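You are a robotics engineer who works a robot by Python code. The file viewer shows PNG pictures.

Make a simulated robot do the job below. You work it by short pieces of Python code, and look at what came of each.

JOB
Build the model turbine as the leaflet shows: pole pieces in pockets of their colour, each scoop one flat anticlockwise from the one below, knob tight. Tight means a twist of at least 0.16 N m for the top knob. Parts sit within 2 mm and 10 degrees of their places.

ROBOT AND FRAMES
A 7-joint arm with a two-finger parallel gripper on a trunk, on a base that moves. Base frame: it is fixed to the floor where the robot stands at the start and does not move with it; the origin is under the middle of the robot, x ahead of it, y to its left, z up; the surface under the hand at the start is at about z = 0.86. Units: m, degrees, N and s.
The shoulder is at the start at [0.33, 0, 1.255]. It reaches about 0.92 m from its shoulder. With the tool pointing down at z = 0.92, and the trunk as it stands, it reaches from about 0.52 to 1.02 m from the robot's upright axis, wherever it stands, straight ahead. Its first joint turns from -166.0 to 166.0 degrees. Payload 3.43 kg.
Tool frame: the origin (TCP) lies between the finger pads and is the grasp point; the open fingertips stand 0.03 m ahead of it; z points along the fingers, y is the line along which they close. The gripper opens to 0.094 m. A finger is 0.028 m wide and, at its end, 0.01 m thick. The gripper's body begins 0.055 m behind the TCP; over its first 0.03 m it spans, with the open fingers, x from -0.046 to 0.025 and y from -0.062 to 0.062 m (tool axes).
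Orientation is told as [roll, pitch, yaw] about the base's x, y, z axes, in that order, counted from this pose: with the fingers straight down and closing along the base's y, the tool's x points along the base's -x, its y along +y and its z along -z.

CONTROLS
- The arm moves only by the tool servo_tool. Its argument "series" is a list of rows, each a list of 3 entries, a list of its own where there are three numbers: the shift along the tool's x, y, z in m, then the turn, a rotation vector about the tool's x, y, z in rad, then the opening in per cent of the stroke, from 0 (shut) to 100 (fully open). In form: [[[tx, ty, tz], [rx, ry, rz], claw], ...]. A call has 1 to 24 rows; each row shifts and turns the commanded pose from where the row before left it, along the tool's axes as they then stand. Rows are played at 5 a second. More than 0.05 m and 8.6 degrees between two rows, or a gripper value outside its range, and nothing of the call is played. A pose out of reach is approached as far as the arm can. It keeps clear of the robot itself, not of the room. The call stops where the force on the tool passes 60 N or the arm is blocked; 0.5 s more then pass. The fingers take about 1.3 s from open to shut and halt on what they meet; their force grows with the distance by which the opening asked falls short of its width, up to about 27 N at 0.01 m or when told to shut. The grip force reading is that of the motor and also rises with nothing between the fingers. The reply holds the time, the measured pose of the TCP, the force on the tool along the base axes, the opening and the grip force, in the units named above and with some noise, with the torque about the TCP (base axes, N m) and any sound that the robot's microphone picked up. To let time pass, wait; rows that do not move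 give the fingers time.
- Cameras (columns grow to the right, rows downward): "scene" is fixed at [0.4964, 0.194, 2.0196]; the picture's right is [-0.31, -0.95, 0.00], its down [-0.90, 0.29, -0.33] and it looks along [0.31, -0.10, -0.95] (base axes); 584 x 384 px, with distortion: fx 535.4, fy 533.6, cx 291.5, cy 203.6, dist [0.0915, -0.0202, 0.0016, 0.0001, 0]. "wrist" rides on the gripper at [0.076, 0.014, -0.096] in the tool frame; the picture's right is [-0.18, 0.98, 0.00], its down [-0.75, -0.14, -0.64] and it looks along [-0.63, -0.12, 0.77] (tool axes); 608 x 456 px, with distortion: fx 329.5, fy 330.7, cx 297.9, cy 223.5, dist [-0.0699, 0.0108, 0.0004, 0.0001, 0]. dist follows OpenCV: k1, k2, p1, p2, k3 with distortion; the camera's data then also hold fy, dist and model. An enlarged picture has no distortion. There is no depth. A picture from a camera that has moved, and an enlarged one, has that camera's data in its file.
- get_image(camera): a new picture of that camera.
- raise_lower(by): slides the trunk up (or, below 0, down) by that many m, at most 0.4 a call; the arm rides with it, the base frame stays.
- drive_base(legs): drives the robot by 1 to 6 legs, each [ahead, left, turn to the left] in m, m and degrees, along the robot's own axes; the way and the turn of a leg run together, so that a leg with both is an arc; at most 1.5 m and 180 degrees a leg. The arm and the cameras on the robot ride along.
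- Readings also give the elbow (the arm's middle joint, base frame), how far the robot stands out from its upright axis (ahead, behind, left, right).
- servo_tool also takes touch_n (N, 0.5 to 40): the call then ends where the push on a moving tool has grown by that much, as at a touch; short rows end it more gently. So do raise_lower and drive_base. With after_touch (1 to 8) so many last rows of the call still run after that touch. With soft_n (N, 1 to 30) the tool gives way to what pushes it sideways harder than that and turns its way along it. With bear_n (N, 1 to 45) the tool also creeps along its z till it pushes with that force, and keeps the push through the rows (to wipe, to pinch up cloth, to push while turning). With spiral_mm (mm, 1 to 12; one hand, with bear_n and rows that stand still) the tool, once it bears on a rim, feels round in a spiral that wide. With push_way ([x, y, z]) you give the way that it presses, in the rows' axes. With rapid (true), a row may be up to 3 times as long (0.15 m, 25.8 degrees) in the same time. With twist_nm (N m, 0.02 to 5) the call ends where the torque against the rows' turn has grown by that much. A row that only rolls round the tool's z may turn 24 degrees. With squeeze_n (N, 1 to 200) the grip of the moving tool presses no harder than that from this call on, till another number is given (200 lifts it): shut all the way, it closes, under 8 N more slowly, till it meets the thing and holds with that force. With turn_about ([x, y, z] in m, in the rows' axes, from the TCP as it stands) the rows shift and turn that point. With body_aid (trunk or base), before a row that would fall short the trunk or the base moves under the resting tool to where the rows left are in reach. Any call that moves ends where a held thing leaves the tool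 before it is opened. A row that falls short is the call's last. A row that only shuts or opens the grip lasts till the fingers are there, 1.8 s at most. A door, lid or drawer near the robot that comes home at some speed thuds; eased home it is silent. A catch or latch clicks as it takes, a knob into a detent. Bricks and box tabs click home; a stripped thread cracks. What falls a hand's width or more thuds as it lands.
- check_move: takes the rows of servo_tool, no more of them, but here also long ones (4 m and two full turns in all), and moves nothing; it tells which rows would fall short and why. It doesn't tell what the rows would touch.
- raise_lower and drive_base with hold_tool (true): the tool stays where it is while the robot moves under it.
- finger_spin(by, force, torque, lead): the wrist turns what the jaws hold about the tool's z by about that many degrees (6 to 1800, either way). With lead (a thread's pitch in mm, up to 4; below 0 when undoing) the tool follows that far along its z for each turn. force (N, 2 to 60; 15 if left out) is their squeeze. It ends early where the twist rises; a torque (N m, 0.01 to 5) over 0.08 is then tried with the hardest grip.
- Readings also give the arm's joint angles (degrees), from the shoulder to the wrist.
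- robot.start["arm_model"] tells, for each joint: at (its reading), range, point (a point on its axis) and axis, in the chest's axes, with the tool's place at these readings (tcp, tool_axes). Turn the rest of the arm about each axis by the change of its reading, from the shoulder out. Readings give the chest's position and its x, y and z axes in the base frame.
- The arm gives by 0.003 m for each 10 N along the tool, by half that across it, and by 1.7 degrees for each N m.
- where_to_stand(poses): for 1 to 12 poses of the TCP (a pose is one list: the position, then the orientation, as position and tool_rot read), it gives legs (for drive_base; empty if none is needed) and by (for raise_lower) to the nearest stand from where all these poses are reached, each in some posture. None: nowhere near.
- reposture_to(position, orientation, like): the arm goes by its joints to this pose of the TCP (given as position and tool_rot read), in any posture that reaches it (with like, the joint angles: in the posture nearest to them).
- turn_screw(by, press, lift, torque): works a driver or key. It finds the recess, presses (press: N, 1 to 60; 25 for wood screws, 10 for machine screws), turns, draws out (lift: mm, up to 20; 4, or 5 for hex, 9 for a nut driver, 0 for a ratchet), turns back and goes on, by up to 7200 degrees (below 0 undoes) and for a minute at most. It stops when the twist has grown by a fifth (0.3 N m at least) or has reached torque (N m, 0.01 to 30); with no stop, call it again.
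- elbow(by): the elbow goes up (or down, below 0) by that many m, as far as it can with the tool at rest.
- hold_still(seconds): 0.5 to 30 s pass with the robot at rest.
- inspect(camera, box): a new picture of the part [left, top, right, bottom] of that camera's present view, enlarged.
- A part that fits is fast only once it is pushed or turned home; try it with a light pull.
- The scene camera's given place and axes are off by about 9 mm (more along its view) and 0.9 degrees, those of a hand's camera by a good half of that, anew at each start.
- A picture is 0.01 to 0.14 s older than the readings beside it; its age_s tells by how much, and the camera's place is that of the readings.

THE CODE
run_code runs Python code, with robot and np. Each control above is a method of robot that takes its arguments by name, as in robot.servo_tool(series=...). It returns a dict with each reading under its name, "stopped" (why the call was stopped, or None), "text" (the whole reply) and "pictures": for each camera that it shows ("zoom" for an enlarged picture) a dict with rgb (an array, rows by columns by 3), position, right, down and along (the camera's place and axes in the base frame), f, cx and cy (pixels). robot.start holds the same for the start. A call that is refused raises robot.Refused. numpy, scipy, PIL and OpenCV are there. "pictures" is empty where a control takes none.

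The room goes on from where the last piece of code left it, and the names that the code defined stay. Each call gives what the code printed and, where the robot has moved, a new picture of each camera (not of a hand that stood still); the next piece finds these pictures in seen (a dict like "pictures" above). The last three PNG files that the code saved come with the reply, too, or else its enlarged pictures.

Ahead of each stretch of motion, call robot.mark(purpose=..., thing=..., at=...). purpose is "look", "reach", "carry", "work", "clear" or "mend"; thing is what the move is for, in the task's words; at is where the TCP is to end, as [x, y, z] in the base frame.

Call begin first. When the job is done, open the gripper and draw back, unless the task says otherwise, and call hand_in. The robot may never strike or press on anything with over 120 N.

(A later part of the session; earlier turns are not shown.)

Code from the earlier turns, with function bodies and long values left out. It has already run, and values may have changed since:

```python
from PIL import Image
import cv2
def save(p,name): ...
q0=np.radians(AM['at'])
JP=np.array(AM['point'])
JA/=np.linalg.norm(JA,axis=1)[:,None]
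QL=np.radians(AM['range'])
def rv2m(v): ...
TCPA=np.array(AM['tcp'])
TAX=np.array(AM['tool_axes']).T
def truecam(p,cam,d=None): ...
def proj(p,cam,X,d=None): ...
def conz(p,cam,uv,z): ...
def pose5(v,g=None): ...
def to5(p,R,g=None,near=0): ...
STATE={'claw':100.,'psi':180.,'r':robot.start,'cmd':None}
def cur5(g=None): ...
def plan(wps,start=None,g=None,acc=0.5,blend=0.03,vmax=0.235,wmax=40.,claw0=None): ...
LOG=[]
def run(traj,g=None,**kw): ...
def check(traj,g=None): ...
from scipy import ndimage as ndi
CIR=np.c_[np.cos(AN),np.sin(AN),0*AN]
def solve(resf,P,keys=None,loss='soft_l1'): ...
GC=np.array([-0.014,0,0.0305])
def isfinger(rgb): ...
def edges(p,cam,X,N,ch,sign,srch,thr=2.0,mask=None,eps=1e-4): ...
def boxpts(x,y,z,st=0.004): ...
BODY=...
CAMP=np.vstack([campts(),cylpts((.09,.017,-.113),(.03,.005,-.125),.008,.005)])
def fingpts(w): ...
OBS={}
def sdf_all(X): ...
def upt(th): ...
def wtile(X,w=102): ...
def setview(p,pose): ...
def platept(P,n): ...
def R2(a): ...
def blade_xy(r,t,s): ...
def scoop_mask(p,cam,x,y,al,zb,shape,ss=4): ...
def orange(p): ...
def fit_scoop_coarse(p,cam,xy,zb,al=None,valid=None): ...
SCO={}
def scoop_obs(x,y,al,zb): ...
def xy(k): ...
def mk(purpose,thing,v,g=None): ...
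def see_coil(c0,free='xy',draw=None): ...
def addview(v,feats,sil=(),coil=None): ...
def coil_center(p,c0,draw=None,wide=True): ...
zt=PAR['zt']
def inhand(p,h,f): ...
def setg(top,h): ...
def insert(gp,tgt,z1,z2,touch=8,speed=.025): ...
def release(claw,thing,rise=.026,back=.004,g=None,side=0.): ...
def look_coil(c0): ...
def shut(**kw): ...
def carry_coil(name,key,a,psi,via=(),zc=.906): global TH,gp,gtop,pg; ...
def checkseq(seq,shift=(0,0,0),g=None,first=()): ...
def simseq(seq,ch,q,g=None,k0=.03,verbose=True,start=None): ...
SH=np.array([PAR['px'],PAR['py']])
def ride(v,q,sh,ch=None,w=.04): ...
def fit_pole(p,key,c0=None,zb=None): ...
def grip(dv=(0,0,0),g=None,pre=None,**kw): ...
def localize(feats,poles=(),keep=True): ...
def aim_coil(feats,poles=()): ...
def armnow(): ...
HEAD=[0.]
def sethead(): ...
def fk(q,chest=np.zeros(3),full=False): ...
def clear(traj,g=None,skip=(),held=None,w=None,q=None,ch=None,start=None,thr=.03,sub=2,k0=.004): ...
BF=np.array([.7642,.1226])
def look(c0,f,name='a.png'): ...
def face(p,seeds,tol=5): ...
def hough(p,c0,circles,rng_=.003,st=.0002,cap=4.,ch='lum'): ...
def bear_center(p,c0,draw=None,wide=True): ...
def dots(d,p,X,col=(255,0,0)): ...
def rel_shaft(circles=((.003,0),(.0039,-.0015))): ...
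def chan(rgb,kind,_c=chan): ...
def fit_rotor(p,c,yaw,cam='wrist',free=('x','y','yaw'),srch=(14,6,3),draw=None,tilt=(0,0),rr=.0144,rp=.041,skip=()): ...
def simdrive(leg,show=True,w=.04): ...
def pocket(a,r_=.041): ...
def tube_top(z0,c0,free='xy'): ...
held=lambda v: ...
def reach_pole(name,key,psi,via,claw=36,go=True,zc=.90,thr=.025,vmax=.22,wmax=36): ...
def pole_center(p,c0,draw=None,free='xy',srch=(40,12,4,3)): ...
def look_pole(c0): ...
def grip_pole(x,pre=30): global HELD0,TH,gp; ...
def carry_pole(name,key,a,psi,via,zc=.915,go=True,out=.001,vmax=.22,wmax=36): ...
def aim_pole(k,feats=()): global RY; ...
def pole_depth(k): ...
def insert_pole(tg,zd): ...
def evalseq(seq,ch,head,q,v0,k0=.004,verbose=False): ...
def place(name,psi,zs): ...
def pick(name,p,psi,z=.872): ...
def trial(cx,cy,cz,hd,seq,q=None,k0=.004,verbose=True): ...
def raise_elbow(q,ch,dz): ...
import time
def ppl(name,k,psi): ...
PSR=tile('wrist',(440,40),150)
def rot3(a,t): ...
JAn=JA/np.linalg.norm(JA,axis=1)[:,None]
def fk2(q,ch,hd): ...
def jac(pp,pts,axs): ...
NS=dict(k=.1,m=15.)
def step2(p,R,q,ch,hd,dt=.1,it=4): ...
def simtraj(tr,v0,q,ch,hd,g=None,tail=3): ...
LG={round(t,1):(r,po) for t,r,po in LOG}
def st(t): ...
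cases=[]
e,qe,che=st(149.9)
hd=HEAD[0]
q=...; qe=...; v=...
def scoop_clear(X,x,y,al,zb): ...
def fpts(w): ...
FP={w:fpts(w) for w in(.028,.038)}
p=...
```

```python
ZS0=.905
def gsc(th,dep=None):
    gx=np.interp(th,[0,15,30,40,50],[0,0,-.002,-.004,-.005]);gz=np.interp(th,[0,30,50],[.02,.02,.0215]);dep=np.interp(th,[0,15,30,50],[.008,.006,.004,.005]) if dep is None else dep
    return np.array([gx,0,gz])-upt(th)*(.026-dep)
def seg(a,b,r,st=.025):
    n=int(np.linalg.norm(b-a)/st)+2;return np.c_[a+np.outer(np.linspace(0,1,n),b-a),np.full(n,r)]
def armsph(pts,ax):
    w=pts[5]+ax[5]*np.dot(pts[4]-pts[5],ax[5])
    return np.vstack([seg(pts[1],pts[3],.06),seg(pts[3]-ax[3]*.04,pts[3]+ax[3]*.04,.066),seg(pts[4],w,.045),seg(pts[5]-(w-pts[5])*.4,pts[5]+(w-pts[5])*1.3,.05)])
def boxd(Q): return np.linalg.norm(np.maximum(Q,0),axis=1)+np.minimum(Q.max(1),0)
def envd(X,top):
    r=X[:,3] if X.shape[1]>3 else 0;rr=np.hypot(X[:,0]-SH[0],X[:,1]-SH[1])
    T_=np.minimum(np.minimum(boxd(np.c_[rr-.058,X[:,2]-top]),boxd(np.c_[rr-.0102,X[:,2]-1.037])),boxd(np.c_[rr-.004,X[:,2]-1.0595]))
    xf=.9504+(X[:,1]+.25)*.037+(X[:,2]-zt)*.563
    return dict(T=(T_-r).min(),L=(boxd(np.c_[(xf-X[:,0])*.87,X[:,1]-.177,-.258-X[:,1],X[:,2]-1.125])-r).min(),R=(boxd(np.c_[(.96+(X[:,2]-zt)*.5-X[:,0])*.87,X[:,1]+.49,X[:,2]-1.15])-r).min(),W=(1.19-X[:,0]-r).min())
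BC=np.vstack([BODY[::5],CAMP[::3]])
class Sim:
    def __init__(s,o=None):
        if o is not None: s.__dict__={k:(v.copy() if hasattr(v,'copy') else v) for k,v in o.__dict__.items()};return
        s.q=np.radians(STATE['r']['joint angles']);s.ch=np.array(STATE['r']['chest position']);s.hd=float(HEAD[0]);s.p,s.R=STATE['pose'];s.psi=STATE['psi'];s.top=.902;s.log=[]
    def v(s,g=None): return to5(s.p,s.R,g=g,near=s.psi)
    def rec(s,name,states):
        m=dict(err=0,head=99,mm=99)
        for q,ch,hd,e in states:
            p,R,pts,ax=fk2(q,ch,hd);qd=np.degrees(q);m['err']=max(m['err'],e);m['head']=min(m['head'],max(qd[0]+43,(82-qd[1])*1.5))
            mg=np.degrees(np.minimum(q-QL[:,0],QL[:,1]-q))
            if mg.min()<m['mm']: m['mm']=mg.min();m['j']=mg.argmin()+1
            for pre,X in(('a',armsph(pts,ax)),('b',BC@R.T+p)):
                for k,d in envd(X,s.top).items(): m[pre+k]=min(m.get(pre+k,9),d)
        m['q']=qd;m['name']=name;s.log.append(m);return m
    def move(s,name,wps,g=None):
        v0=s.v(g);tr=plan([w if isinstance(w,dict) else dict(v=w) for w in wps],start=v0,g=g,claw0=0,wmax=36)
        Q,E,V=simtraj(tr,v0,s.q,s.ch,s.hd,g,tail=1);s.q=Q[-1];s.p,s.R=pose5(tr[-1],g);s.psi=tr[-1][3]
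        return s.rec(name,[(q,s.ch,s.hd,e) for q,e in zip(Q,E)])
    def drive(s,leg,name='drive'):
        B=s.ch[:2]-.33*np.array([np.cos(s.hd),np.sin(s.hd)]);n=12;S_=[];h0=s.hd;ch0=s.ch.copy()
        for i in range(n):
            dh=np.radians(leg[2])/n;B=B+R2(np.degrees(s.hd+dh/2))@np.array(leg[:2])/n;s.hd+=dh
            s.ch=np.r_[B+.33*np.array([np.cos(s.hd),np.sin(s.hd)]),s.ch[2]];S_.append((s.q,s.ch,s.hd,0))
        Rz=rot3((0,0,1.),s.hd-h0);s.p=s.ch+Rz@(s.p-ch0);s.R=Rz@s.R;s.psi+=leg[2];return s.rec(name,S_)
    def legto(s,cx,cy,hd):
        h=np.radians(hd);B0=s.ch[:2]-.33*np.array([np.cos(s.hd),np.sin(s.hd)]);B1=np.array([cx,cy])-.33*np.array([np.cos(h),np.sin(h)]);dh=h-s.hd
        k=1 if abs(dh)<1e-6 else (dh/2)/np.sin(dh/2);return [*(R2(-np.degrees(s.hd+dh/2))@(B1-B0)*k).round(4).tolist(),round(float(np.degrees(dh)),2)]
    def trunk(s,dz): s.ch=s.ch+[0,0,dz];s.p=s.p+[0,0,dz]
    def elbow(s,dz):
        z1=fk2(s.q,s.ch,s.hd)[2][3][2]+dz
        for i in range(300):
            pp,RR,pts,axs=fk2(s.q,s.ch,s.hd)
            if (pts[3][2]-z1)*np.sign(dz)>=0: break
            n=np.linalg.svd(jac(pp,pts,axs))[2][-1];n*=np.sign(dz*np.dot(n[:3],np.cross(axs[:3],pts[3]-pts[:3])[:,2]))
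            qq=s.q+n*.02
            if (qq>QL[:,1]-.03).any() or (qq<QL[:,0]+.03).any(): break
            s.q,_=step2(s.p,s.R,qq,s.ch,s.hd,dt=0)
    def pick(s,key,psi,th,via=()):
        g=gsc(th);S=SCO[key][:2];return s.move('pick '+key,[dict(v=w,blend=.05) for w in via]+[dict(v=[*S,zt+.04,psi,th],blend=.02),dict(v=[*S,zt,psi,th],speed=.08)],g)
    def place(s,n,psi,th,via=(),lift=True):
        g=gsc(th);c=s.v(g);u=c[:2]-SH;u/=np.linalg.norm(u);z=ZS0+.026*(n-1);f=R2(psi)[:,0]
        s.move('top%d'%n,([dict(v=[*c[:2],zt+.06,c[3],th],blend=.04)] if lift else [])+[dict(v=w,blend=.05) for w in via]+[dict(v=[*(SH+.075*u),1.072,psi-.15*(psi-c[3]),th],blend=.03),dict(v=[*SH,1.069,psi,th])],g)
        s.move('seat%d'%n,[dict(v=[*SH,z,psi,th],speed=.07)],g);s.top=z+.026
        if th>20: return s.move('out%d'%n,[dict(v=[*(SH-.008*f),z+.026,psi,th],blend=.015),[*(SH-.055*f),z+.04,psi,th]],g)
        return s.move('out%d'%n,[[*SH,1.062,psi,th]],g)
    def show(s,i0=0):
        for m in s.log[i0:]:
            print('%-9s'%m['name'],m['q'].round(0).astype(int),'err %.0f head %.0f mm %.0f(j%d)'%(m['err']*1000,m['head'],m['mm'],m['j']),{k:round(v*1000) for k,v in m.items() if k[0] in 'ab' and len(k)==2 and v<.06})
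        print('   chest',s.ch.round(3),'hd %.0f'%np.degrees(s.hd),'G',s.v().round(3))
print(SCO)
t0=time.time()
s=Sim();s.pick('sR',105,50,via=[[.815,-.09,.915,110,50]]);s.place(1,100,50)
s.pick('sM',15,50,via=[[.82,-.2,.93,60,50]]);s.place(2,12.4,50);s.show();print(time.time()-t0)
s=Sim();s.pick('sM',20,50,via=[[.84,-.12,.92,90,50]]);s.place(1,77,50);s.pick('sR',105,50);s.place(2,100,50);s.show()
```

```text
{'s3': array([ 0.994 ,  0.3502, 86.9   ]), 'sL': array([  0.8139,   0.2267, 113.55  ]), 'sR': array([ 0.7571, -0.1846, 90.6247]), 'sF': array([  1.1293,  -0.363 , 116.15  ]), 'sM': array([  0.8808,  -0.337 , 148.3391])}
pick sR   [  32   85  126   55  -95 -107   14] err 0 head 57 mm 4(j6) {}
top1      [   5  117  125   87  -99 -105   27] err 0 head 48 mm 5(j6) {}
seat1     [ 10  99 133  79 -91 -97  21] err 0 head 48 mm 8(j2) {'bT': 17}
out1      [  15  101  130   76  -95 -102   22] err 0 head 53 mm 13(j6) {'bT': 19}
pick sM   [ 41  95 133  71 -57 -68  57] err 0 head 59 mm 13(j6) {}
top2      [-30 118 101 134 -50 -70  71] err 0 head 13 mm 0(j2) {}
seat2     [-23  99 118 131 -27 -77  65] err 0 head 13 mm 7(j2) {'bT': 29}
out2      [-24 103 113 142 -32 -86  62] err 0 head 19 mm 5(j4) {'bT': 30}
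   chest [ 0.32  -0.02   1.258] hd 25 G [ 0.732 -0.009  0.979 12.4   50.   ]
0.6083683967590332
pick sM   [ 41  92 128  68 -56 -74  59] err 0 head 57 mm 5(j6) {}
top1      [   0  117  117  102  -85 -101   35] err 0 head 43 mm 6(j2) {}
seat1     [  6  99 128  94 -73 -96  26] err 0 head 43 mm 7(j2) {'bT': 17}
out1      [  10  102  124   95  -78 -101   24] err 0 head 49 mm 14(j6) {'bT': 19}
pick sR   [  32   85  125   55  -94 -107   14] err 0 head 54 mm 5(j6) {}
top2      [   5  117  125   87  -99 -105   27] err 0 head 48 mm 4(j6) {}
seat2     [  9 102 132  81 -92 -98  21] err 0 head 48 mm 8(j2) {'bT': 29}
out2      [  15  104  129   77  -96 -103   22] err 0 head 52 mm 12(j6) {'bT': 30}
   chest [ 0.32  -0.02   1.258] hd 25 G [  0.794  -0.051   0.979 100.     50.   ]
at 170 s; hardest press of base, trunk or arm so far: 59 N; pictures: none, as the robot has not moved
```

```python
def footgap(cx,cy,hd):
    B=np.array([cx,cy])-.33*R2(hd)[:,0];l=(np.array([-.33,-.63])-B)@R2(hd);a=boxd(np.array([[max(-l[0]-.45,l[0]-.35),abs(l[1])-.345]]))[0]
    return a,(B[0]-.45*np.cos(np.radians(hd)))+.5
s0=Sim();s0.pick('sR',110,50,via=[[.815,-.09,.915,113,50]]);s0.place(1,105,50)
s1=Sim(s0);s1.pick('sM',20,50,via=[[.82,-.2,.93,60,50]]);s1.place(2,17.4,50)
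rows=[]
for cx,cy,hd in[(.36,-.10,20),(.40,-.10,20),(.36,-.18,5),(.40,-.18,5),(.44,-.18,15),(.40,-.25,-5),(.44,-.25,0),(.36,-.25,-8)]:
  for th in(50,35):
    s=Sim(s1);s.log=[]
    s.move('away',[[.72,-.07,1.0,15,50]])
    s.drive(s.legto(cx,cy,hd));m=s.pick('sF',-8,th,via=[[.9,-.33,.95,0,th]])
    print(cx,cy,hd,th,'foot',np.round(footgap(cx,cy,hd),2),m['q'].round(0),'err %.0f head %.0f mm %.0f(j%d)'%(m['err']*1000,m['head'],m['mm'],m['j']),{k:round(v*1000) for k,v in m.items() if k[0] in 'ab' and len(k)==2 and v<.09})
```

```text
0.36 -0.1 20 50 foot [0.05 0.13] [ 25.  77. 106.  28. -58. -31. 128.] err 0 head 33 mm 7(j4) {'aL': 16, 'bL': 27, 'bR': 72, 'bW': 80}
0.36 -0.1 20 35 foot [0.05 0.13] [ 37.  69. -17.  12.  21. -46. 172.] err 15 head 33 mm 0(j4) {'aL': -4, 'aR': 86, 'bL': 24, 'bR': 69, 'bW': 47}
0.4 -0.1 20 50 foot [0.09 0.17] [ 18.  82. 111.  49. -46. -38. 107.] err 0 head 33 mm 7(j4) {'aT': 81, 'aL': 34, 'bL': 27, 'bR': 72, 'bW': 80}
0.4 -0.1 20 35 foot [0.09 0.17] [ 22.  78. 100.  32. -71. -45. 142.] err 0 head 33 mm 7(j4) {'aT': 86, 'aL': -13, 'aW': 84, 'bL': 28, 'bR': 69, 'bW': 43}
0.36 -0.18 5 50 foot [0.04 0.08] [ -1.  83. 119.  42. -61. -27. 119.] err 0 head 24 mm 7(j4) {'aL': 23, 'bL': 27, 'bR': 72, 'bW': 80}
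0.36 -0.18 5 35 foot [0.04 0.08] [  4.  77. 103.  22. -85. -40. 160.] err 0 head 22 mm 7(j4) {'aL': -14, 'aR': 85, 'bL': 28, 'bR': 69, 'bW': 43}
0.4 -0.18 5 50 foot [0.04 0.12] [ -5.  87. 121.  58. -47. -33. 100.] err 0 head 24 mm 7(j4) {'aL': 42, 'bL': 27, 'bR': 72, 'bW': 80}
0.4 -0.18 5 35 foot [0.04 0.12] [ -4.  82. 110.  44. -76. -41. 140.] err 0 head 22 mm 7(j4) {'aL': -12, 'aW': 83, 'bL': 28, 'bR': 69, 'bW': 43}
0.44 -0.18 15 50 foot [0.08 0.19] [  1.  88. 119.  71. -38. -41.  91.] err 0 head 32 mm 7(j4) {'aL': 53, 'bL': 27, 'bR': 72, 'bW': 80}
0.44 -0.18 15 35 foot [0.08 0.19] [  1.  85. 112.  59. -67. -43. 126.] err 0 head 30 mm 7(j4) {'aL': 0, 'aW': 74, 'bL': 28, 'bR': 69, 'bW': 43}
0.4 -0.25 -5 50 foot [0.1  0.12] [-19.  93. 130.  63. -46. -27.  92.] err 0 head 7 mm 6(j4) {'aL': 52, 'bL': 27, 'bR': 72, 'bW': 80}
0.4 -0.25 -5 35 foot [0.1  0.12] [-22.  86. 118.  50. -83. -35. 142.] err 0 head 5 mm 6(j4) {'aL': -13, 'aW': 85, 'bL': 28, 'bR': 69, 'bW': 43}
0.44 -0.25 0 50 foot [0.04 0.16] [-19.  94. 128.  76. -36. -34.  84.] err 0 head 11 mm 6(j4) {'aL': 58, 'bL': 27, 'bR': 72, 'bW': 80}
0.44 -0.25 0 35 foot [0.04 0.16] [-20.  90. 121.  63. -74. -36. 128.] err 0 head 8 mm 6(j4) {'aL': -2, 'aW': 75, 'bL': 28, 'bR': 69, 'bW': 43}
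0.36 -0.25 -8 50 foot [0.13 0.09] [-18.  89. 134.  47. -67. -18. 113.] err 0 head 5 mm 6(j4) {'aL': 29, 'bL': 27, 'bR': 72, 'bW': 80}
0.36 -0.25 -8 35 foot [0.13 0.09] [-19.  80. 112.  31. -93. -36. 161.] err 0 head 3 mm 6(j4) {'aL': -14, 'aR': 85, 'bL': 28, 'bR': 69, 'bW': 43}
at 170 s; hardest press of base, trunk or arm so far: 59 N; pictures: none, as the robot has not moved
```

```python
p=robot.inspect(camera='wrist',box=[0,0,200,300])['pictures']['zoom'];save(p,'body.png')
def rest(s,th4=0,th5=0,order=('s3','sL'),b4=85.7,d=(35,25)):
    for n,key,th,dl,b in((4,order[0],th4,d[0],b4),(5,order[1],th5,d[1],b4+60)):
        al=SCO[key][2];ps=(al+dl+110)%180-110;pl=(b+dl+110)%180-110
        c=s.v(gsc(th));S=SCO[key][:2];u=(S-SH)/np.linalg.norm(S-SH)
        s.pick(key,ps,th,via=[[*(SH+.11*u),max(c[2],1.0),(ps+c[3])/2,th]]);s.place(n,pl,th)
for cx,cy,hd in[(.36,.12,45),(.40,.10,40),(.40,.05,35),(.42,.0,30)]:
  for th in(0,25):
    s=Sim(s1);s.log=[];s.top=.983
    s.move('away',[[.73,.0,1.09,15,th]])
    s.drive(s.legto(cx,cy,hd));print('==',cx,cy,hd,th,'foot',np.round(footgap(cx,cy,hd),2));rest(s,th,th);s.show(2)
```

```text
== 0.36 0.12 45 0 foot [0.24 0.31]
pick s3   [  16  120  147   79 -106  -10  172] err 367 head 11 mm 0(j7) {}
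top4      [   9   88   79  103  -90 -101  172] err 342 head 26 mm 0(j2) {}
seat4     [  8  92  97 104 -90 -83 172] err 3 head 51 mm 0(j7) {'bT': 16}
out4      [  9  88  81 104 -90 -99 172] err 3 head 51 mm 0(j7) {'bT': 21}
pick sL   [-16  98 116  96 -84 -59 172] err 109 head 23 mm 0(j7) {}
top5      [  7 100  91 103 -99 -87 124] err 109 head 27 mm 0(j7) {}
seat5     [  8  95  96 104 -94 -83 123] err 0 head 51 mm 25(j2) {'bT': 42}
out5      [  8  99  91 103 -99 -87 124] err 0 head 51 mm 25(j2) {'bT': 47}
   chest [0.36  0.12  1.258] hd 45 G [ 0.771  0.005  1.07  -9.3    0.   ]
== 0.36 0.12 45 25 foot [0.24 0.31]
pick s3   [  8  94 139  47  20  51  79] err 307 head 7 mm 0(j7) {}
top4      [ -9 117 100 139  92  40 -29] err 0 head 31 mm 0(j2) {}
seat4     [ -5 106 113 138 113  42 -37] err 0 head 35 mm 7(j2) {'bT': 24}
out4      [-16 114 108 145 104  38 -30] err 0 head 27 mm 2(j4) {'bT': 28}
pick sL   [-26  95 127 123 120  33 -23] err 0 head 17 mm 3(j4) {}
top5      [ -1 112  99 144 111  68 -97] err 0 head 16 mm 2(j4) {}
seat5     [   2  105  109  143  123   69 -100] err 0 head 43 mm 3(j4) {'bT': 47}
out5      [   7  124  118  147  113   41 -110] err 35 head 43 mm 0(j2) {'bT': 51}
   chest [0.36  0.12  1.258] hd 45 G [ 0.723  0.012  1.055 -9.3   25.   ]
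== 0.4 0.1 40 0 foot [0.25 0.3 ]
pick s3   [ -5 121 147  82 -96 -20 172] err 382 head 11 mm 0(j7) {'bL': 60}
top4      [   0   83   75  112  -88 -106  169] err 325 head 20 mm 0(j7) {}
seat4     [ -2  78  86 113 -81 -98 170] err 0 head 41 mm 2(j7) {'bT': 16}
out4      [  -1   86   79  112  -90 -102  169] err 0 head 41 mm 2(j7) {'bT': 21}
pick sL   [-16 113 135 103 -95 -40 172] err 94 head 14 mm 0(j7) {}
top5      [  -3  105   93  112 -103  -82  121] err 95 head 17 mm 0(j7) {}
seat5     [ -1 100  99 113 -96 -78 119] err 0 head 40 mm 19(j2) {'bT': 42}
out5      [  -3  104   94  112 -102  -81  121] err 0 head 40 mm 20(j2) {'bT': 47}
   chest [0.4   0.1   1.258] hd 40 G [ 0.771  0.005  1.07  -9.3    0.   ]
== 0.4 0.1 40 25 foot [0.25 0.3 ]
pick s3   [ -4  98 139  60  22  45  79] err 273 head 2 mm 0(j7) {}
top4      [-20 117  98 147  95  41 -32] err 0 head 18 mm 0(j2) {}
seat4     [-16 104 113 145 118  44 -39] err 0 head 23 mm 0(j4) {'bT': 24}
out4      [-15 124 128 147 112  10 -38] err 83 head 22 mm 0(j4) {'bT': 28}
pick sL   [-36  98 132 128 125  29 -25] err 51 head 7 mm 0(j2) {}
top5      [  -6  124  107  147  108   50 -101] err 90 head 6 mm 0(j4) {}
seat5     [   9  124  136  147  134   35 -124] err 26 head 38 mm 0(j2) {'bT': 14}
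out5      [  -4  124  107  147  105   55 -100] err 106 head 39 mm 0(j2) {'bT': 8}
   chest [0.4   0.1   1.258] hd 40 G [ 0.723  0.012  1.055 -9.3   25.   ]
== 0.4 0.05 35 0 foot [0.21 0.26]
pick s3   [ -2  96 142  54  48  55  58] err 369 head 3 mm 0(j7) {}
top4      [-17 117  94 137  73  68 -21] err 0 head 22 mm 0(j2) {}
seat4     [-13 109 108 137  89  64 -27] err 0 head 26 mm 8(j2) {'bT': 16}
out4      [-17 116  95 137  75  68 -21] err 0 head 26 mm 8(j2) {'bT': 21}
pick sL   [-34  96 123 120 101  59 -11] err 0 head 8 mm 8(j2) {}
top5      [-17 116  94 137  74  69 -71] err 0 head 8 mm 6(j2) {}
seat5     [-15 111 103 138  85  66 -75] err 0 head 26 mm 8(j2) {'bT': 42}
out5      [-17 116  95 137  75  68 -71] err 0 head 26 mm 8(j2) {'bT': 47}
   chest [0.4   0.05  1.258] hd 35 G [ 0.771  0.005  1.07  -9.3    0.   ]
== 0.4 0.05 35 25 foot [0.21 0.26]
pick s3   [ -9  94 139  46  19  55  86] err 327 head -6 mm 0(j7) {}
top4      [-34 117  97 146  89  40 -20] err 0 head 7 mm 0(j2) {}
seat4     [-30 105 113 145 113  42 -29] err 0 head 10 mm 0(j4) {'bT': 24}
out4      [-39 114 106 147  93  37 -12] err 16 head 4 mm 0(j4) {'bT': 28}
pick sL   [-50  90 122 124 111  39  -3] err 12 head -8 mm 0(j4) {}
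top5      [-22 124 103 147 107  52 -90] err 75 head -9 mm 0(j4) {}
seat5     [ -13  124  125  147  132   45 -107] err 104 head 22 mm 0(j2) {'bT': 30}
out5      [-20 124 108 147 104  49 -88] err 120 head 23 mm 0(j2) {'bT': 14}
   chest [0.4   0.05  1.258] hd 35 G [ 0.723  0.012  1.055 -9.3   25.   ]
== 0.42 0.0 30 0 foot [0.18 0.24]
pick s3   [-11  95 140  50  49  57  64] err 385 head -9 mm 0(j7) {'bL': 60}
top4      [-32 117  92 141  74  68 -16] err 0 head 8 mm 0(j2) {}
seat4     [-28 109 107 142  91  64 -22] err 0 head 11 mm 5(j4) {'bT': 16}
out4      [-32 116  93 141  75  68 -16] err 0 head 11 mm 5(j4) {'bT': 21}
pick sL   [-45  96 122 119 101  59  -3] err 0 head -4 mm 6(j4) {}
top5      [-32 116  92 141  74  69 -66] err 0 head -4 mm 6(j4) {}
seat5     [-29 111 103 142  86  66 -70] err 0 head 11 mm 5(j4) {'bT': 42}
out5      [-32 116  93 141  75  68 -66] err 0 head 11 mm 5(j4) {'bT': 47}
   chest [0.42  0.    1.258] hd 30 G [ 0.771  0.005  1.07  -9.3    0.   ]
== 0.42 0.0 30 25 foot [0.18 0.24]
pick s3   [-17  89 133  37  26  62  89] err 188 head -16 mm 0(j7) {}
top4      [-47 124  98 147  78  33  -5] err 6 head -6 mm 0(j2) {}
seat4     [-37 121 126 147 119  21 -30] err 34 head -3 mm 0(j2) {'bT': 24}
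out4      [-51 124 110 147  80  27   5] err 51 head -8 mm 0(j2) {'bT': 28}
pick sL   [-55 100 129 122 100  27   6] err 13 head -13 mm 0(j2) {}
top5      [-37 124 101 147 102  48 -78] err 74 head -16 mm 0(j2) {}
seat5     [ -27  124  129  147  139   38 -102] err 104 head 6 mm 0(j2) {'bT': 9}
out5      [ -36  124  137  147  164   27 -113] err 108 head 7 mm 0(j2) {'bT': 13}
   chest [0.42  0.    1.258] hd 30 G [ 0.723  0.012  1.055 -9.3   25.   ]
at 170 s; hardest press of base, trunk or arm so far: 59 N; pictures: body.png
```

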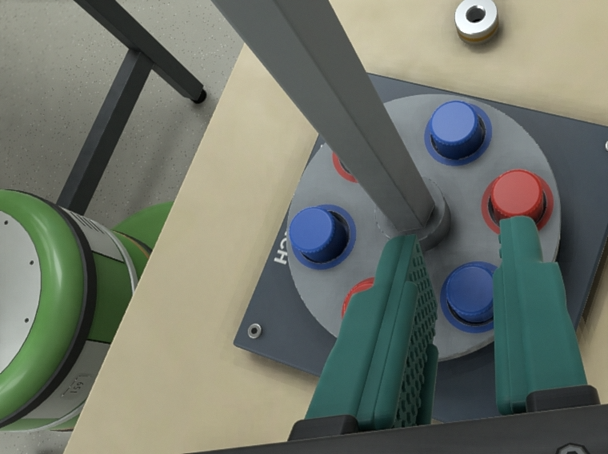

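```python
def planP(dz=0,R_=(.42,-.13,18),L_=(.38,.11,40),carry=False,show=True):
    s=Sim();s.trunk(dz) if False else None
    s.pick('sR',110,50,via=[[.815,-.09,.915,113,50]])
    s.trunk(dz)
    s.place(1,105,50,lift=dz<.04)
    s.pick('sM',24,50,via=[[.83,-.2,.94,60,50]]);s.place(2,21.4,50)
    s.move('away',[[.76,-.10,.99,15,50]]);s.drive(s.legto(*R_))
    s.pick('sF',-7,50,via=[[.98,-.34,.93,-7,50]]);g=gsc(50)
    s.move('back',[[*SCO['sF'][:2],.91,-7,50],[.97,-.335,.96,-7,50],[.85,-.25,1.06,25,50]],g)
    if carry: s.drive(s.legto(*L_))
    s.place(3,82.5,50,lift=False)
    s.move('up',[[.76,-.03,1.11,100,10]],(0,0,.03))
    if not carry: s.drive(s.legto(*L_))
    s.pick('s3',112,0,via=[[.85,.22,1.06,110,0]]);s.place(4,111,0)
    s.pick('sL',135,0,via=[[.80,.12,1.06,120,0]]);s.place(5,167,0)
    g=(0,0,.03);s.move('bF',[[.765,.1,1.07,150,0],[*BF,.9,150,0],[*BF,.861,150,0]],g);s.move('bFtop',[[*BF,1.07,150,0],[*SH,1.07,150,0],[*SH,1.04,150,0]],g)
    s.move('knob',[[*SH,1.07,150,0],[.76,-.12,1.06,140,0],[.757,-.395,.92,110,0],[.757,-.395,.865,110,0]],g);s.move('ktop',[[.757,-.395,.92,110,0],[.76,-.12,1.08,130,0],[*SH,1.08,130,0],[*SH,1.05,130,0]],g)
    if show: s.show();print('foot',footgap(*R_),footgap(*L_))
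    return s
s=planP(0);s=planP(.06,carry=True)
```

```text
pick sR   [  32   85  126   52  -98 -107   13] err 0 head 57 mm 4(j6) {}
top1      [   6  116  127   84 -103 -106   26] err 0 head 49 mm 4(j6) {}
seat1     [ 11  99 135  76 -95 -97  20] err 0 head 49 mm 8(j2) {'bT': 17}
out1      [  16  101  132   71  -98 -102   21] err 0 head 54 mm 13(j3) {'bT': 19}
pick sM   [ 45  93 134  64 -64 -72  57] err 0 head 60 mm 13(j6) {}
top2      [-24 118 103 132 -53 -78  64] err 0 head 19 mm 0(j2) {}
seat2     [-17 100 119 128 -33 -84  57] err 0 head 19 mm 7(j2) {'bT': 29}
out2      [-16 103 114 138 -38 -93  53] err 0 head 25 mm 9(j4) {'bT': 30}
away      [ -5 102 110 132 -42 -93  57] err 0 head 28 mm 9(j4) {}
drive     [ -5 102 110 132 -42 -93  57] err 0 head 38 mm 15(j4) {}
pick sF   [ 12  86 117  60 -43 -40  97] err 0 head 38 mm 16(j4) {'aL': 48, 'bL': 25}
back      [  -4  110  102  126  -61 -101   51] err 0 head 39 mm 14(j2) {'aL': 49, 'bL': 26}
top3      [ -31  116  108  123  -80 -106   28] err 0 head 12 mm 5(j6) {}
seat3     [ -25  103  120  119  -68 -104   21] err 0 head 13 mm 9(j2) {'bT': 32}
out3      [ -18  106  116  120  -78 -108   16] err 0 head 18 mm 6(j6) {'bT': 33}
up        [ -53  108   88  120 -102  -92   32] err 0 head -10 mm 8(j6) {}
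drive     [ -53  108   88  120 -102  -92   32] err 0 head -10 mm 16(j2) {}
pick s3   [ -2  79 101  32 -93 -75  77] err 0 head -9 mm 16(j2) {}
top4      [   0  102   92  108 -101  -85    2] err 0 head 30 mm 22(j2) {}
seat4     [  1  95 100 108 -92 -79   1] err 0 head 43 mm 22(j2) {'bT': 16}
out4      [   0  101   92  108 -100  -84    2] err 0 head 43 mm 23(j2) {'bT': 21}
pick sL   [-24  85 109  96 -82 -71  11] err 0 head 19 mm 23(j2) {}
top5      [   0  103   93  108 -102  -84  -54] err 0 head 18 mm 21(j2) {}
seat5     [  1  98  98 108 -96 -80 -55] err 0 head 43 mm 21(j2) {'bT': 42}
out5      [   0  103   93  108 -101  -83  -54] err 0 head 43 mm 21(j2) {'bT': 47}
bF        [-16  84 112 109 -77 -72 -26] err 0 head 26 mm 21(j2) {'aT': 33, 'bT': -15}
bFtop     [  0 100  96 108 -97 -82 -38] err 0 head 24 mm 22(j2) {'aT': 37, 'bT': -13}
knob      [ 66  80 103  46 -92 -74  -3] err 0 head 43 mm 22(j2) {}
ktop      [  0  99  94 108 -98 -84 -18] err 0 head 43 mm 22(j2) {}
   chest [0.38  0.11  1.258] hd 40 G [  0.794  -0.008   1.05  130.      0.   ]
foot (np.float64(0.08780088440883888), np.float64(0.17817591728978022)) (np.float64(0.23955438578251348), np.float64(0.28248533436719714))
pick sR   [  32   85  126   52  -98 -107   13] err 0 head 57 mm 4(j6) {}
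top1      [   6  108  127   82  -97 -105   22] err 0 head 49 mm 6(j6) {}
seat1     [ 12  90 134  70 -89 -96  20] err 0 head 49 mm 10(j6) {'bT': 17}
out1      [  17   93  131   66  -93 -101   21] err 0 head 55 mm 13(j3) {'bT': 19}
pick sM   [ 47  85 134  56 -60 -69  57] err 0 head 60 mm 13(j3) {}
top2      [-13 120 120 131 -46 -73  50] err 0 head 30 mm 0(j2) {}
seat2     [ -8  99 131 123 -28 -80  46] err 0 head 30 mm 5(j2) {'bT': 29}
out2      [ -7 102 128 134 -32 -90  42] err 0 head 35 mm 13(j4) {'bT': 30}
away      [  2 101 123 128 -37 -89  47] err 0 head 37 mm 13(j4) {}
drive     [  2 101 123 128 -37 -89  47] err 0 head 45 mm 19(j4) {}
pick sF   [ 19  83 129  50 -45 -32  88] err 0 head 45 mm 18(j3) {'aL': 59, 'bL': 25}
back      [  3 110 115 124 -57 -94  42] err 0 head 46 mm 14(j2) {'bL': 26}
drive     [  3 110 115 124 -57 -94  42] err 0 head 46 mm 14(j2) {'bT': 40}
top3      [  33  106  119   95  -92 -109   15] err 0 head 46 mm 2(j6) {'bT': 49}
seat3     [  38   95  127   88  -85 -102   13] err 0 head 77 mm 7(j6) {'bT': 32}
out3      [  43   97  123   85  -90 -107   13] err 0 head 81 mm 8(j6) {'bT': 33}
up        [  12  104   99  107 -101  -87    4] err 0 head 55 mm 8(j6) {}
pick s3   [  4  74 103  19 -97 -71  84] err 0 head 23 mm 17(j4) {}
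top4      [  1  99  99 108 -96 -79   1] err 0 head 31 mm 19(j4) {}
seat4     [  3  92 106 106 -87 -74   0] err 0 head 44 mm 26(j2) {'bT': 16}
out4      [  1  98  99 108 -95 -79   1] err 0 head 44 mm 26(j2) {'bT': 21}
pick sL   [-21  82 116  91 -80 -65  11] err 0 head 21 mm 26(j2) {}
top5      [  1  99  98 108 -96 -79 -55] err 0 head 21 mm 25(j2) {}
seat5     [  2  94 104 107 -89 -76 -56] err 0 head 44 mm 26(j2) {'bT': 42}
out5      [  1  98  99 108 -95 -79 -55] err 0 head 44 mm 26(j2) {'bT': 47}
bF        [-14  81 118 103 -73 -66 -26] err 0 head 28 mm 26(j2) {'aT': 33, 'bT': -15}
bFtop     [  2  95 102 108 -92 -77 -39] err 0 head 25 mm 25(j2) {'aT': 37, 'bT': -13}
knob      [ 69  75 103  38 -90 -70   1] err 0 head 44 mm 26(j2) {}
ktop      [  1  96 100 108 -92 -79 -18] err 0 head 44 mm 26(j2) {}
   chest [0.38  0.11  1.318] hd 40 G [  0.794  -0.008   1.05  130.      0.   ]
foot (np.float64(0.08780088440883888), np.float64(0.17817591728978022)) (np.float64(0.23955438578251348), np.float64(0.28248533436719714))
at 170 s; hardest press of base, trunk or arm so far: 59 N; pictures: none, as the robot has not moved
```

```python
for t,r,po in LOG:
    q=r['joint angles']
    if q[0]<-20 or q[1]>98: print(t,q,r['chest position'],r.get('robot x, y, heading'),r.get('elbow'),(r['stopped'] or '')[:60],[l for l in r['text'].split('\n') if 'hardest' in l])
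print(robot.start.keys());print(robot.start.get('text','')[:1500])
```

```text
1.2976]  []
21.8 [-12.4, 99.9, 130.2, 104.1, -63.4, -91.9, 27.3] [0.3304, 0.0008, 1.2546] [-0.0019, 0.0003, 0.1] [0.6987, 0.0488, 1.2986]  []
24.3 [-12.2, 100.9, 129.7, 104.8, -64.0, -92.4, 26.7] [0.3313, -0.0004, 1.2518] [-0.0019, 0.0003, 0.1] [0.6963, 0.0514, 1.2995]  []
26.9 [-39.7, 98.0, 138.2, 129.7, -33.1, -91.6, 27.4] [0.3303, 0.0002, 1.2554] [-0.0019, 0.0003, 0.1] [0.6325, 0.2151, 1.2798]  []
28.1 [-39.7, 98.1, 138.2, 129.7, -33.2, -91.5, 27.5] [0.3303, 0.0002, 1.2554] [-0.0019, 0.0003, 0.1] [0.6304, 0.2174, 1.2778]  []
30.2 [-24.7, 100.0, 129.8, 128.7, -36.1, -90.6, 37.4] [0.3303, -0.0001, 1.2527] [-0.0019, 0.0003, 0.1] [0.6808, 0.1287, 1.2938]  []
31.5 [-24.3, 97.4, 131.6, 127.2, -33.3, -91.0, 36.7] [0.3302, 0.0, 1.2527] [-0.0019, 0.0003, 0.1] [0.6801, 0.1275, 1.2752]  []
33.1 [-25.1, 100.4, 129.1, 130.1, -36.2, -91.8, 37.1] [0.3303, 0.0, 1.2526] [-0.0019, 0.0003, 0.1] [0.6782, 0.13, 1.2969]  []
35.4 [-40.7, 105.7, 126.8, 125.6, -41.5, -85.3, 40.9] [0.3304, 0.0, 1.2522] [-0.0019, 0.0003, 0.1] [0.6257, 0.2116, 1.3326]  []
37.2 [-40.7, 105.7, 126.8, 125.6, -41.5, -85.3, 40.9] [0.3791, 0.1984, 1.2525] [0.0534, 0.1975, -0.3] [0.6751, 0.4058, 1.3284]  []
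40.1 [-35.9, 86.6, 121.6, 51.0, -51.6, -33.5, 102.4] [0.3797, 0.1967, 1.2522] [0.0534, 0.1975, -0.3] [0.697, 0.388, 1.2092]  []
41.3 [-35.8, 86.3, 121.6, 50.4, -51.7, -33.3, 102.7] [0.3798, 0.1967, 1.2522] [0.0534, 0.1975, -0.3] [0.6985, 0.3849, 1.2074]  []
45.5 [-51.5, 80.1, 112.2, 115.8, -46.4, -27.6, 148.7] [0.3804, 0.198, 1.2531] [0.0533, 0.1975, -0.3] [0.6357, 0.4568, 1.177]  []
46.7 [-51.7, 78.4, 113.6, 114.6, -44.3, -26.5, 148.8] [0.3805, 0.1979, 1.2531] [0.0534, 0.1975, -0.3] [0.632, 0.4594, 1.1617]  []
48.2 [-52.5, 81.2, 112.1, 116.6, -48.5, -27.2, 149.9] [0.3802, 0.1969, 1.2548] [0.0534, 0.1975, -0.3] [0.6312, 0.4636, 1.1849]  []
52.2 [-41.4, 70.6, 91.1, 60.9, -42.0, -36.3, 138.3] [0.3799, 0.1963, 1.2522] [0.0534, 0.1975, -0.3] [0.6668, 0.3988, 1.1264]  []
53.2 [-41.1, 70.6, 91.1, 60.1, -42.5, -35.9, 138.9] [0.3799, 0.1963, 1.2523] [0.0533, 0.1975, -0.3] [0.6702, 0.3972, 1.1292]  []
54.9 [-45.4, 75.2, 89.7, 70.0, -45.0, -42.9, 137.5] [0.3799, 0.1963, 1.2522] [0.0533, 0.1975, -0.3] [0.6593, 0.4255, 1.1582]  []
56.6 [-32.6, 100.1, 130.7, 68.5, -55.6, -22.3, 101.6] [0.3802, 0.1962, 1.2549] [0.0533, 0.1975, -0.3] [0.7073, 0.3701, 1.2932]  []
58.5 [-44.2, 93.1, 113.9, 81.0, -45.7, -32.7, 110.6] [0.3802, 0.1967, 1.2511] [0.0534, 0.1975, -0.3] [0.674, 0.4278, 1.2537] stopped in row 4: the arm was blocked (upper arm on the robo ['hardest press of base, trunk or arm so far: 59 N']
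62.5 [-20.7, 90.5, 110.2, 81.1, -45.3, -35.2, 114.3] [0.3789, 0.1971, 1.2506] [0.0794, 0.0602, 24.7] [0.6688, 0.4352, 1.2414]  ['hardest press of base, trunk or arm so far: 59 N']
65.9 [-23.4, 91.7, 118.9, 129.5, -20.1, -33.8, 109.6] [0.3805, 0.1965, 1.2528] [0.0794, 0.0603, 24.7] [0.6526, 0.4534, 1.2456]  ['hardest press of base, trunk or arm so far: 59 N']
67.2 [-23.6, 88.4, 120.7, 127.6, -17.0, -33.2, 109.9] [0.3804, 0.1964, 1.253] [0.0794, 0.0603, 24.7] [0.6519, 0.4502, 1.2236]  ['hardest press of base, trunk or arm so far: 59 N']
68.8 [-24.1, 92.3, 119.1, 130.3, -19.8, -33.7, 109.1] [0.3805, 0.1965, 1.2528] [0.0794, 0.0603, 24.7] [0.6477, 0.453, 1.2492]  ['hardest press of base, trunk or arm so far: 59 N']
72.2 [-26.1, 82.4, 110.0, 94.8, -27.9, -47.2, 101.2] [0.3805, 0.1969, 1.2498] [0.0794, 0.0603, 24.7] [0.6411, 0.4579, 1.1916]  ['hardest press of base, trunk or arm so far: 59 N']
73.2 [-26.1, 82.4, 110.0, 94.8, -28.0, -47.2, 101.2] [0.3805, 0.1969, 1.2498] [0.0794, 0.0603, 24.7] [0.6411, 0.4579, 1.1916]  ['hardest press of base, trunk or arm so far: 59 N']
77.7 [-20.3, 75.4, 117.3, 137.8, -10.2, -69.1, 99.2] [0.3797, 0.1963, 1.2515] [0.0794, 0.0603, 24.7] [0.6532, 0.4241, 1.1429]  ['hardest press of base, trunk or arm so far: 59 N']
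78.8 [-20.3, 77.9, 114.1, 140.4, -14.6, -70.7, 99.3] [0.3799, 0.1963, 1.2513] [0.0794, 0.0603, 24.7] [0.6592, 0.4276, 1.1587]  ['hardest press of base, trunk or arm so far: 59 N']
88.3 [-3.7, 104.4, 92.1, 137.1, -48.3, -86.6, 77.5] [0.3812, 0.1959, 1.2528] [0.0794, 0.0603, 24.7] [0.7159, 0.3334, 1.3422]  ['hardest press of base, trunk or arm so far: 59 N']
89.8 [-3.1, 103.0, 94.0, 136.8, -46.1, -86.7, 77.0] [0.3812, 0.1959, 1.2527] [0.0794, 0.0603, 24.7] [0.7195, 0.331, 1.3342] stopped in row 5: the force on the tool changed by as much a ['hardest press of base, trunk or arm so far: 59 N']
91.8 [-2.2, 100.6, 97.5, 136.8, -42.0, -87.1, 75.8] [0.3812, 0.1959, 1.2528] [0.0794, 0.0603, 24.7] [0.7238, 0.3281, 1.317]  ['hardest press of base, trunk or arm so far: 59 N']
107.0 [2.4, 105.8, 88.7, 125.5, -58.4, -53.3, 113.3] [0.3245, 0.2075, 1.2528] [0.085, -0.0262, 44.0] [0.6172, 0.415, 1.3565]  ['hardest press of base, trunk or arm so far: 59 N']
109.2 [3.3, 102.0, 92.2, 126.4, -52.2, -53.9, 111.2] [0.3245, 0.2075, 1.2528] [0.085, -0.0262, 44.0] [0.6258, 0.4147, 1.3262]  ['hardest press of base, trunk or arm so far: 59 N']
119.9 [10.1, 106.7, 129.8, 108.5, -19.4, 7.0, 109.6] [0.3245, 0.2075, 1.2534] [0.085, -0.0261, 44.0] [0.6384, 0.3871, 1.3385]  ['hardest press of base, trunk or arm so far: 59 N']
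121.7 [10.1, 104.1, 129.9, 107.3, -18.2, 6.7, 109.9] [0.3245, 0.2075, 1.2534] [0.085, -0.0262, 44.0] [0.641, 0.3882, 1.3188] stopped in row 5: the force on the tool changed by as much a ['hardest press of base, trunk or arm so far: 59 N']
123.3 [9.6, 107.4, 129.5, 109.1, -18.9, 7.6, 108.2] [0.3245, 0.2075, 1.2534] [0.085, -0.0262, 44.0] [0.6378, 0.3851, 1.3453]  ['hardest press of base, trunk or arm so far: 59 N']
135.6 [1.6, 99.3, 129.3, 106.2, -8.9, 1.2, 101.1] [0.3236, 0.208, 1.2522] [0.085, -0.0261, 44.0] [0.6131, 0.4365, 1.2889]  ['hardest press of base, trunk or arm so far: 59 N']
136.4 [1.6, 99.4, 129.3, 106.3, -8.9, 1.2, 101.0] [0.3237, 0.208, 1.2522] [0.085, -0.0262, 44.0] [0.6171, 0.4338, 1.2897]  ['hardest press of base, trunk or arm so far: 59 N']
144.7 [-29.6, 80.1, 119.5, 131.4, -15.1, -92.9, 68.0] [0.3237, 0.2075, 1.253] [0.085, -0.0261, 44.1] [0.4544, 0.548, 1.1718]  ['hardest press of base, trunk or arm so far: 59 N']
145.7 [-29.5, 80.1, 119.5, 131.5, -15.1, -93.1, 68.0] [0.3237, 0.2075, 1.253] [0.085, -0.0262, 44.0] [0.4544, 0.548, 1.1718]  ['hardest press of base, trunk or arm so far: 59 N']
146.9 [-31.9, 85.7, 112.2, 141.0, -23.3, -98.4, 68.6] [0.3237, 0.2075, 1.253] [0.085, -0.0262, 44.0] [0.4449, 0.5589, 1.2115]  ['hardest press of base, trunk or arm so far: 59 N']
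148.5 [-31.9, 85.7, 112.2, 141.0, -23.3, -98.4, 68.6] [0.3201, -0.0203, 1.2536] [0.0209, -0.1612, 24.9] [0.5473, 0.2682, 1.215]  ['hardest press of base, trunk or arm so far: 59 N']
149.9 [-23.3, 80.6, 111.2, 132.5, -22.5, -101.1, 68.2] [0.3203, -0.02, 1.2536] [0.021, -0.1612, 25.0] [0.5875, 0.2288, 1.1782]  ['hardest press of base, trunk or arm so far: 59 N']
151.6 [-23.1, 79.7, 112.8, 131.1, -20.9, -100.1, 67.9] [0.3203, -0.02, 1.2535] [0.0209, -0.1612, 25.0] [0.5837, 0.2233, 1.1756] stopped in row 4: the force on the tool changed by as much a ['hardest press of base, trunk or arm so far: 59 N']
152.9 [-23.0, 80.8, 110.4, 133.8, -23.3, -102.5, 68.0] [0.3203, -0.02, 1.2536] [0.021, -0.1612, 25.0] [0.5909, 0.2257, 1.1817]  ['hardest press of base, trunk or arm so far: 59 N']
dict_keys(['stopped', 'text', 't', 'position', 'tool_rot', 'force', 'ft_torque', 'width', 'finger_force', 'joint angles', 'elbow', 'trunk travel left (down, up)', 'robot x, y, heading', 'stands out', 'chest position', 'chest axes', 'pictures', 'arm_model'])
t: 0.0
position: [0.619, -0.215, 1.2489]
tool_rot: [-0.1, 0.0, 0.0]
force: [-0.6, -0.1, 0.9]
ft_torque: [-0.01, 0.01, 0.03]
width: 0.0938
finger_force: 0.0
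joint angles: [-16.0, 94.8, 60.9, 110.3, -105.8, -115.2, -99.1]
elbow: [0.6929, 0.0689, 1.3045]
trunk travel left (down, up): [-0.45, 0.16]
robot x, y, heading: [-0.0019, 0.0003, 0.1]
stands out: [0.771, 0.45, 0.29, 0.29]
chest position: [0.3303, 0.0006, 1.2547]
chest axes: [[1.0, 0.0, -0.0002], [0.0, 1.0, 0.0], [0.0002, 0.0, 1.0]]
at 170 s; hardest press of base, trunk or arm so far: 59 N; pictures: none, as the robot has not moved
```

```python
HX=dict(ao=.0105,ai=.0091,c=.0014,R=.0135)
def hexpts(ap,al,n=9,fr=.8):
    X=[];N=[];h=ap*np.tan(np.pi/6)*fr
    for k in range(6):
        nn=R2(al+30+60*k)[:,0];t=np.array([-nn[1],nn[0]])
        for s_ in np.linspace(-h,h,n): X.append([*(ap*nn+s_*t),0]);N.append([*nn,0])
    return np.array(X),np.array(N)
def hub_model(P,o):
    al=np.degrees(P['al']);c=np.array([P['x'],P['y'],P['z']]);u=c[:2]-o[:2];u/=np.linalg.norm(u)
    Xo,No=hexpts(P['ao'],al);Xi,Ni=hexpts(P['ai'],al);far=Ni[:,:2]@u>.1
    E=CIR[::2];ang=np.abs(E[:,:2]@R2(al)[:,0])<.8
    X=np.vstack([Xo,Xi[far]-[0,0,P['c']],P['R']*E[ang]]);N=np.vstack([No,Ni[far],E[ang]])
    return X@rv2m([P.get('tx',0),P.get('ty',0),0]).T+c,N
def fit_hub(p,top,al,free=('x','y','al'),srch=(8,5,3),draw=None,thr=.6,**kw):
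    P=dict(x=top[0],y=top[1],z=top[2],al=np.radians(al),tx=0.,ty=0.,**HX);P.update(kw);m=isfinger(p['rgb']);o,_=truecam(p,'wrist');o0=o.copy()
    for sr in srch:
        P0=dict(P);X,N=hub_model(P,o);n0=len(X);i,f,n=edges(p,'wrist',X,N,'lum',0,sr,thr,m)
        def rs(Q):
            X_=hub_model(Q,o)[0]
            return ((proj(p,'wrist',X_[i])-f)*n).sum(1) if len(X_)==n0 else np.full(len(i),5.)
        s,sd_=solve(rs,P,list(free),loss='soft_l1' if sr>6 else 'cauchy')
    if draw is not None:
        dots(draw,p,hub_model(P,o)[0],(255,255,0))
        for q in f: cv2.circle(draw,(int(round(q[0])),int(round(q[1]))),1,(0,255,0),-1)
    g_=np.abs(s.fun)<1.5;P['al']=np.degrees(P['al']);return P,dict(n=int(g_.sum()),of=len(X),rms=round(float(np.sqrt(np.mean(s.fun[g_]**2))),2))
V_=[(254,30),(362,40),(400,131),(321,202),(220,189),(181,106)]
W=np.array([conz(PSR,'wrist',v,zt+.026) for v in V_]);c=W.mean(0);print(c,np.linalg.norm(W-c,axis=1)*np.cos(np.pi/6),np.degrees(np.arctan2(*(W-c)[:,1::-1].T))%60)
d=PSR['rgb'].copy();P,i=fit_hub(PSR,c,90.6,free=('x','y','al','ao','ai','R'),draw=d,srch=(6,4,3));print(P,i)
Image.fromarray(d).resize((1216,908)).save('a.png')
```

```text
[ 0.757  -0.185   0.8855] [0.0106 0.0108 0.0107 0.0102 0.0103 0.0106] [30.2212 31.0019 29.1795 28.703  31.711  32.24  ]
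{'x': np.float64(0.7570204812236522), 'y': np.float64(-0.18499063630708032), 'z': np.float64(0.8854942109444773), 'al': np.float64(90.3661709265612), 'tx': 0.0, 'ty': 0.0, 'ao': np.float64(0.01084026752060593), 'ai': np.float64(0.00944679499383894), 'c': 0.0014, 'R': np.float64(0.013900607838312073)} {'n': 92, 'of': 108, 'rms': 0.34}
at 170 s; hardest press of base, trunk or arm so far: 59 N; pictures: a.png
```

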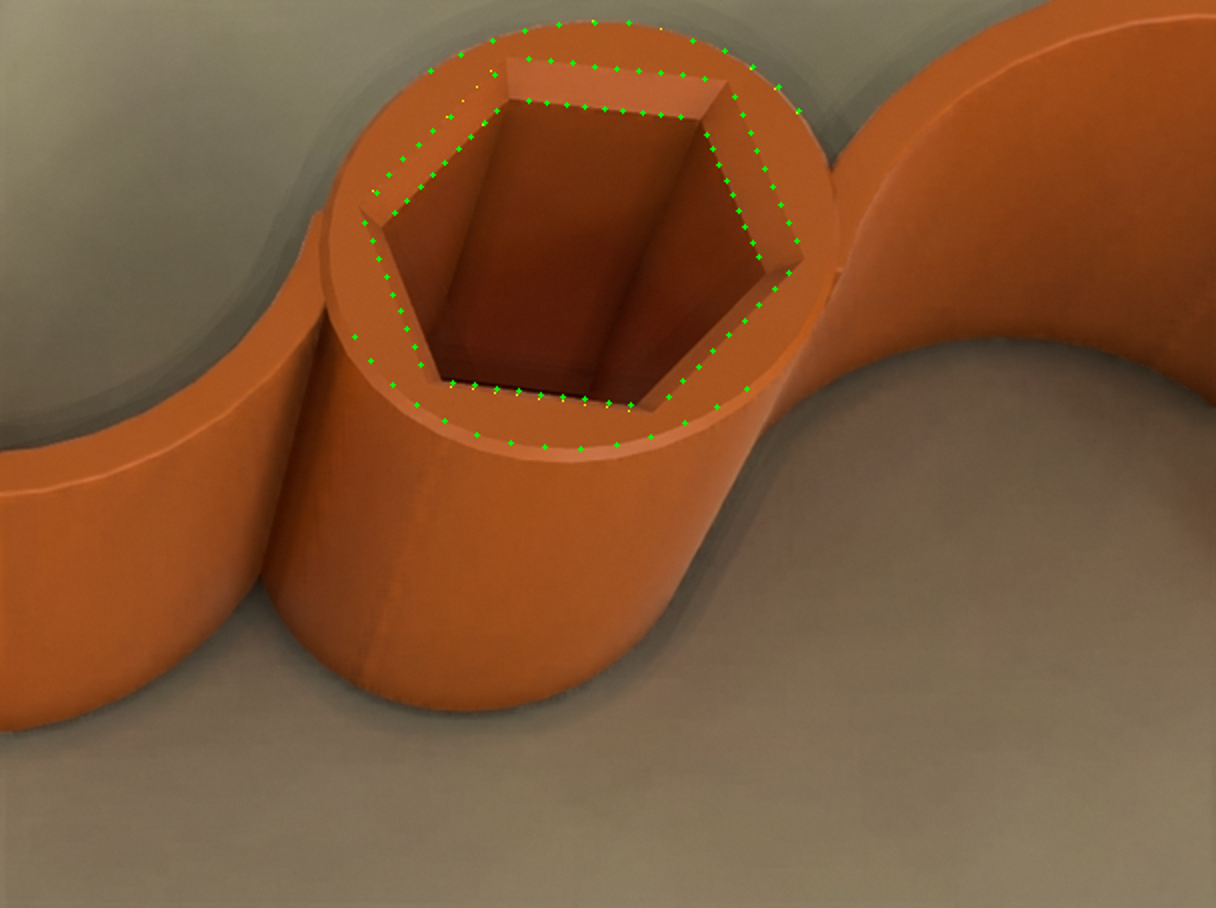

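```python
HX.update(ao=.01084,ai=.00945,R=.0139)
SCO['sR']=np.array([.7570,-.1850,90.4]);OBS['sR']=scoop_obs(*SCO['sR'],zt)
STK=dict(top=.902)
def fing_scoop(V,g,key):
    best=(1,0)
    for n,v in enumerate(V):
        p,R=pose5(v,g)
        if np.linalg.norm(p[:2]-SCO[key][:2])>.15: continue
        d=scoop_clear(fingpts(max(v[5]*.00094,.0288))@R.T+p,*SCO[key],zt).min()
        if d<best[0]: best=(d,n//2)
    return best
def review(tr,g,held=None,w=0,skip=(),thr=.025,key=None,chk=True):
    s=Sim();s.top=STK['top'];Q,E,V=simtraj(tr,cur5(g),s.q,s.ch,s.hd,g,tail=1);s.rec('sim',[(q,s.ch,s.hd,e) for q,e in zip(Q,E)]);m=s.log[0];best={}
    for n,v in enumerate(V):
        p,R=pose5(v,g);parts={'fing':fingpts(max(v[5]*.00094,w))@R.T+p,'body':BODY@R.T+p,'cam':CAMP@R.T+p}
        if held is not None: parts['held']=held(v)
        for pn,X in parts.items():
            for k,d in sdf_all(X).items():
                if k not in skip and not k.startswith('peg') and d<best.get((pn,k),(9,))[0]: best[(pn,k)]=(d,n//2)
    print('clear:',', '.join('%s-%s %.0f@%d'%(a,b,d*1000,n) for (a,b),(d,n) in sorted(best.items(),key=lambda t:t[1][0]) if d<thr),'| rows',len(tr))
    print('  arm',m['q'].round(0),'err %.0f head %.0f mm %.0f(j%d)'%(m['err']*1000,m['head'],m['mm'],m['j']),{k:round(v*1000) for k,v in m.items() if k[0]=='a' and len(k)==2 and v<.09},'' if key is None else 'blade %.1f@%d'%(fing_scoop(V,g,key)[0]*1000,fing_scoop(V,g,key)[1]))
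    return 'every row' in check(tr,g)['text'] if chk else True
def look_hub(top,al,name='a.png',srch=(14,8,4,3),free=('x','y','al')):
    p=wtile(top,125);setview(p,STATE['pose']);d=p['rgb'].copy()
    top=hough_hub(p,top,al)
    P,i=fit_hub(p,top,al,draw=d,srch=(6,4,3),free=free);save(dict(rgb=d),name);return P,i,p
def hough_hub(p,top,al,rng=.004):
    img=cv2.GaussianBlur(chan(p['rgb'],'lum'),(0,0),1.8);gx=cv2.Sobel(img,cv2.CV_32F,1,0)/8;gy=cv2.Sobel(img,cv2.CV_32F,0,1)/8
    m=isfinger(p['rgb']);gx[m]=0;gy[m]=0;o,_=truecam(p,'wrist');top=np.array(top,float)
    X,N=hub_model(dict(x=top[0],y=top[1],z=top[2],al=np.radians(al),**HX),o);uv=proj(p,'wrist',X);t=proj(p,'wrist',X+1e-4*np.cross([0,0,1.],N))-uv;n=np.c_[t[:,1],-t[:,0]];n/=np.linalg.norm(n,axis=1)[:,None]
    u0=proj(p,'wrist',top)[0];best=(-1,None)
    for dx in np.arange(-rng,rng+1e-9,.00025):
        for dy in np.arange(-rng,rng+1e-9,.00025):
            q=uv+proj(p,'wrist',top+[dx,dy,0])[0]-u0
            sc=np.minimum(np.abs(ndi.map_coordinates(gx,q.T[::-1],order=1)*n[:,0]+ndi.map_coordinates(gy,q.T[::-1],order=1)*n[:,1]),2.5).sum()
            if sc>best[0]: best=(sc,[dx,dy,0])
    return top+best[1]
def reach_scoop(key,psi,th,via,claw=44,go=False,zc=.04,**kw):
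    g=gsc(th);S=SCO[key][:2];v=[*S,zt,psi,th]
    tr=plan([dict(v=w,blend=.05,claw=claw) for w in via]+[dict(v=[*S,zt+zc,psi,th],claw=claw,blend=.018),dict(v=v,speed=.07)],g=g,**{**dict(vmax=.21,wmax=36),**kw})
    ok=review(tr,g,key=key)
    if go and ok:
        mk('reach','scoop',v,g);run(tr,g=g);armnow()
        P,i,_=look_hub(np.r_[S,zt+.026],SCO[key][2]);c=cur5(g)
        print('  hub',round(P['x'],4),round(P['y'],4),round(P['al'],1),i,'hand rel (fwd,left,up) mm',(np.r_[R2(-c[3])@(c[:2]-[P['x'],P['y']]),c[2]-zt]*1000).round(1),'delta %.1f'%((c[3]-P['al'])%180));return P
print(hough_hub(PSR,[.759,-.183,zt+.026],90.4))
reach_scoop('sR',110,50,via=[[.805,-.10,.908,113,50]])
```

```text
[ 0.757  -0.185   0.8855]
clear: fing-sR 7@8, fing-table 8@8, fing-pole0 15@0, fing-pole5 16@0, fing-rotor 19@0 | rows 9
  arm [  32.   85.  126.   52.  -98. -107.   13.] err 0 head 57 mm 4(j6) {'aT': 81, 'aL': 68} blade 12.4@8
check: every row is in reach
at 170 s; hardest press of base, trunk or arm so far: 59 N; pictures: scene, wrist
```

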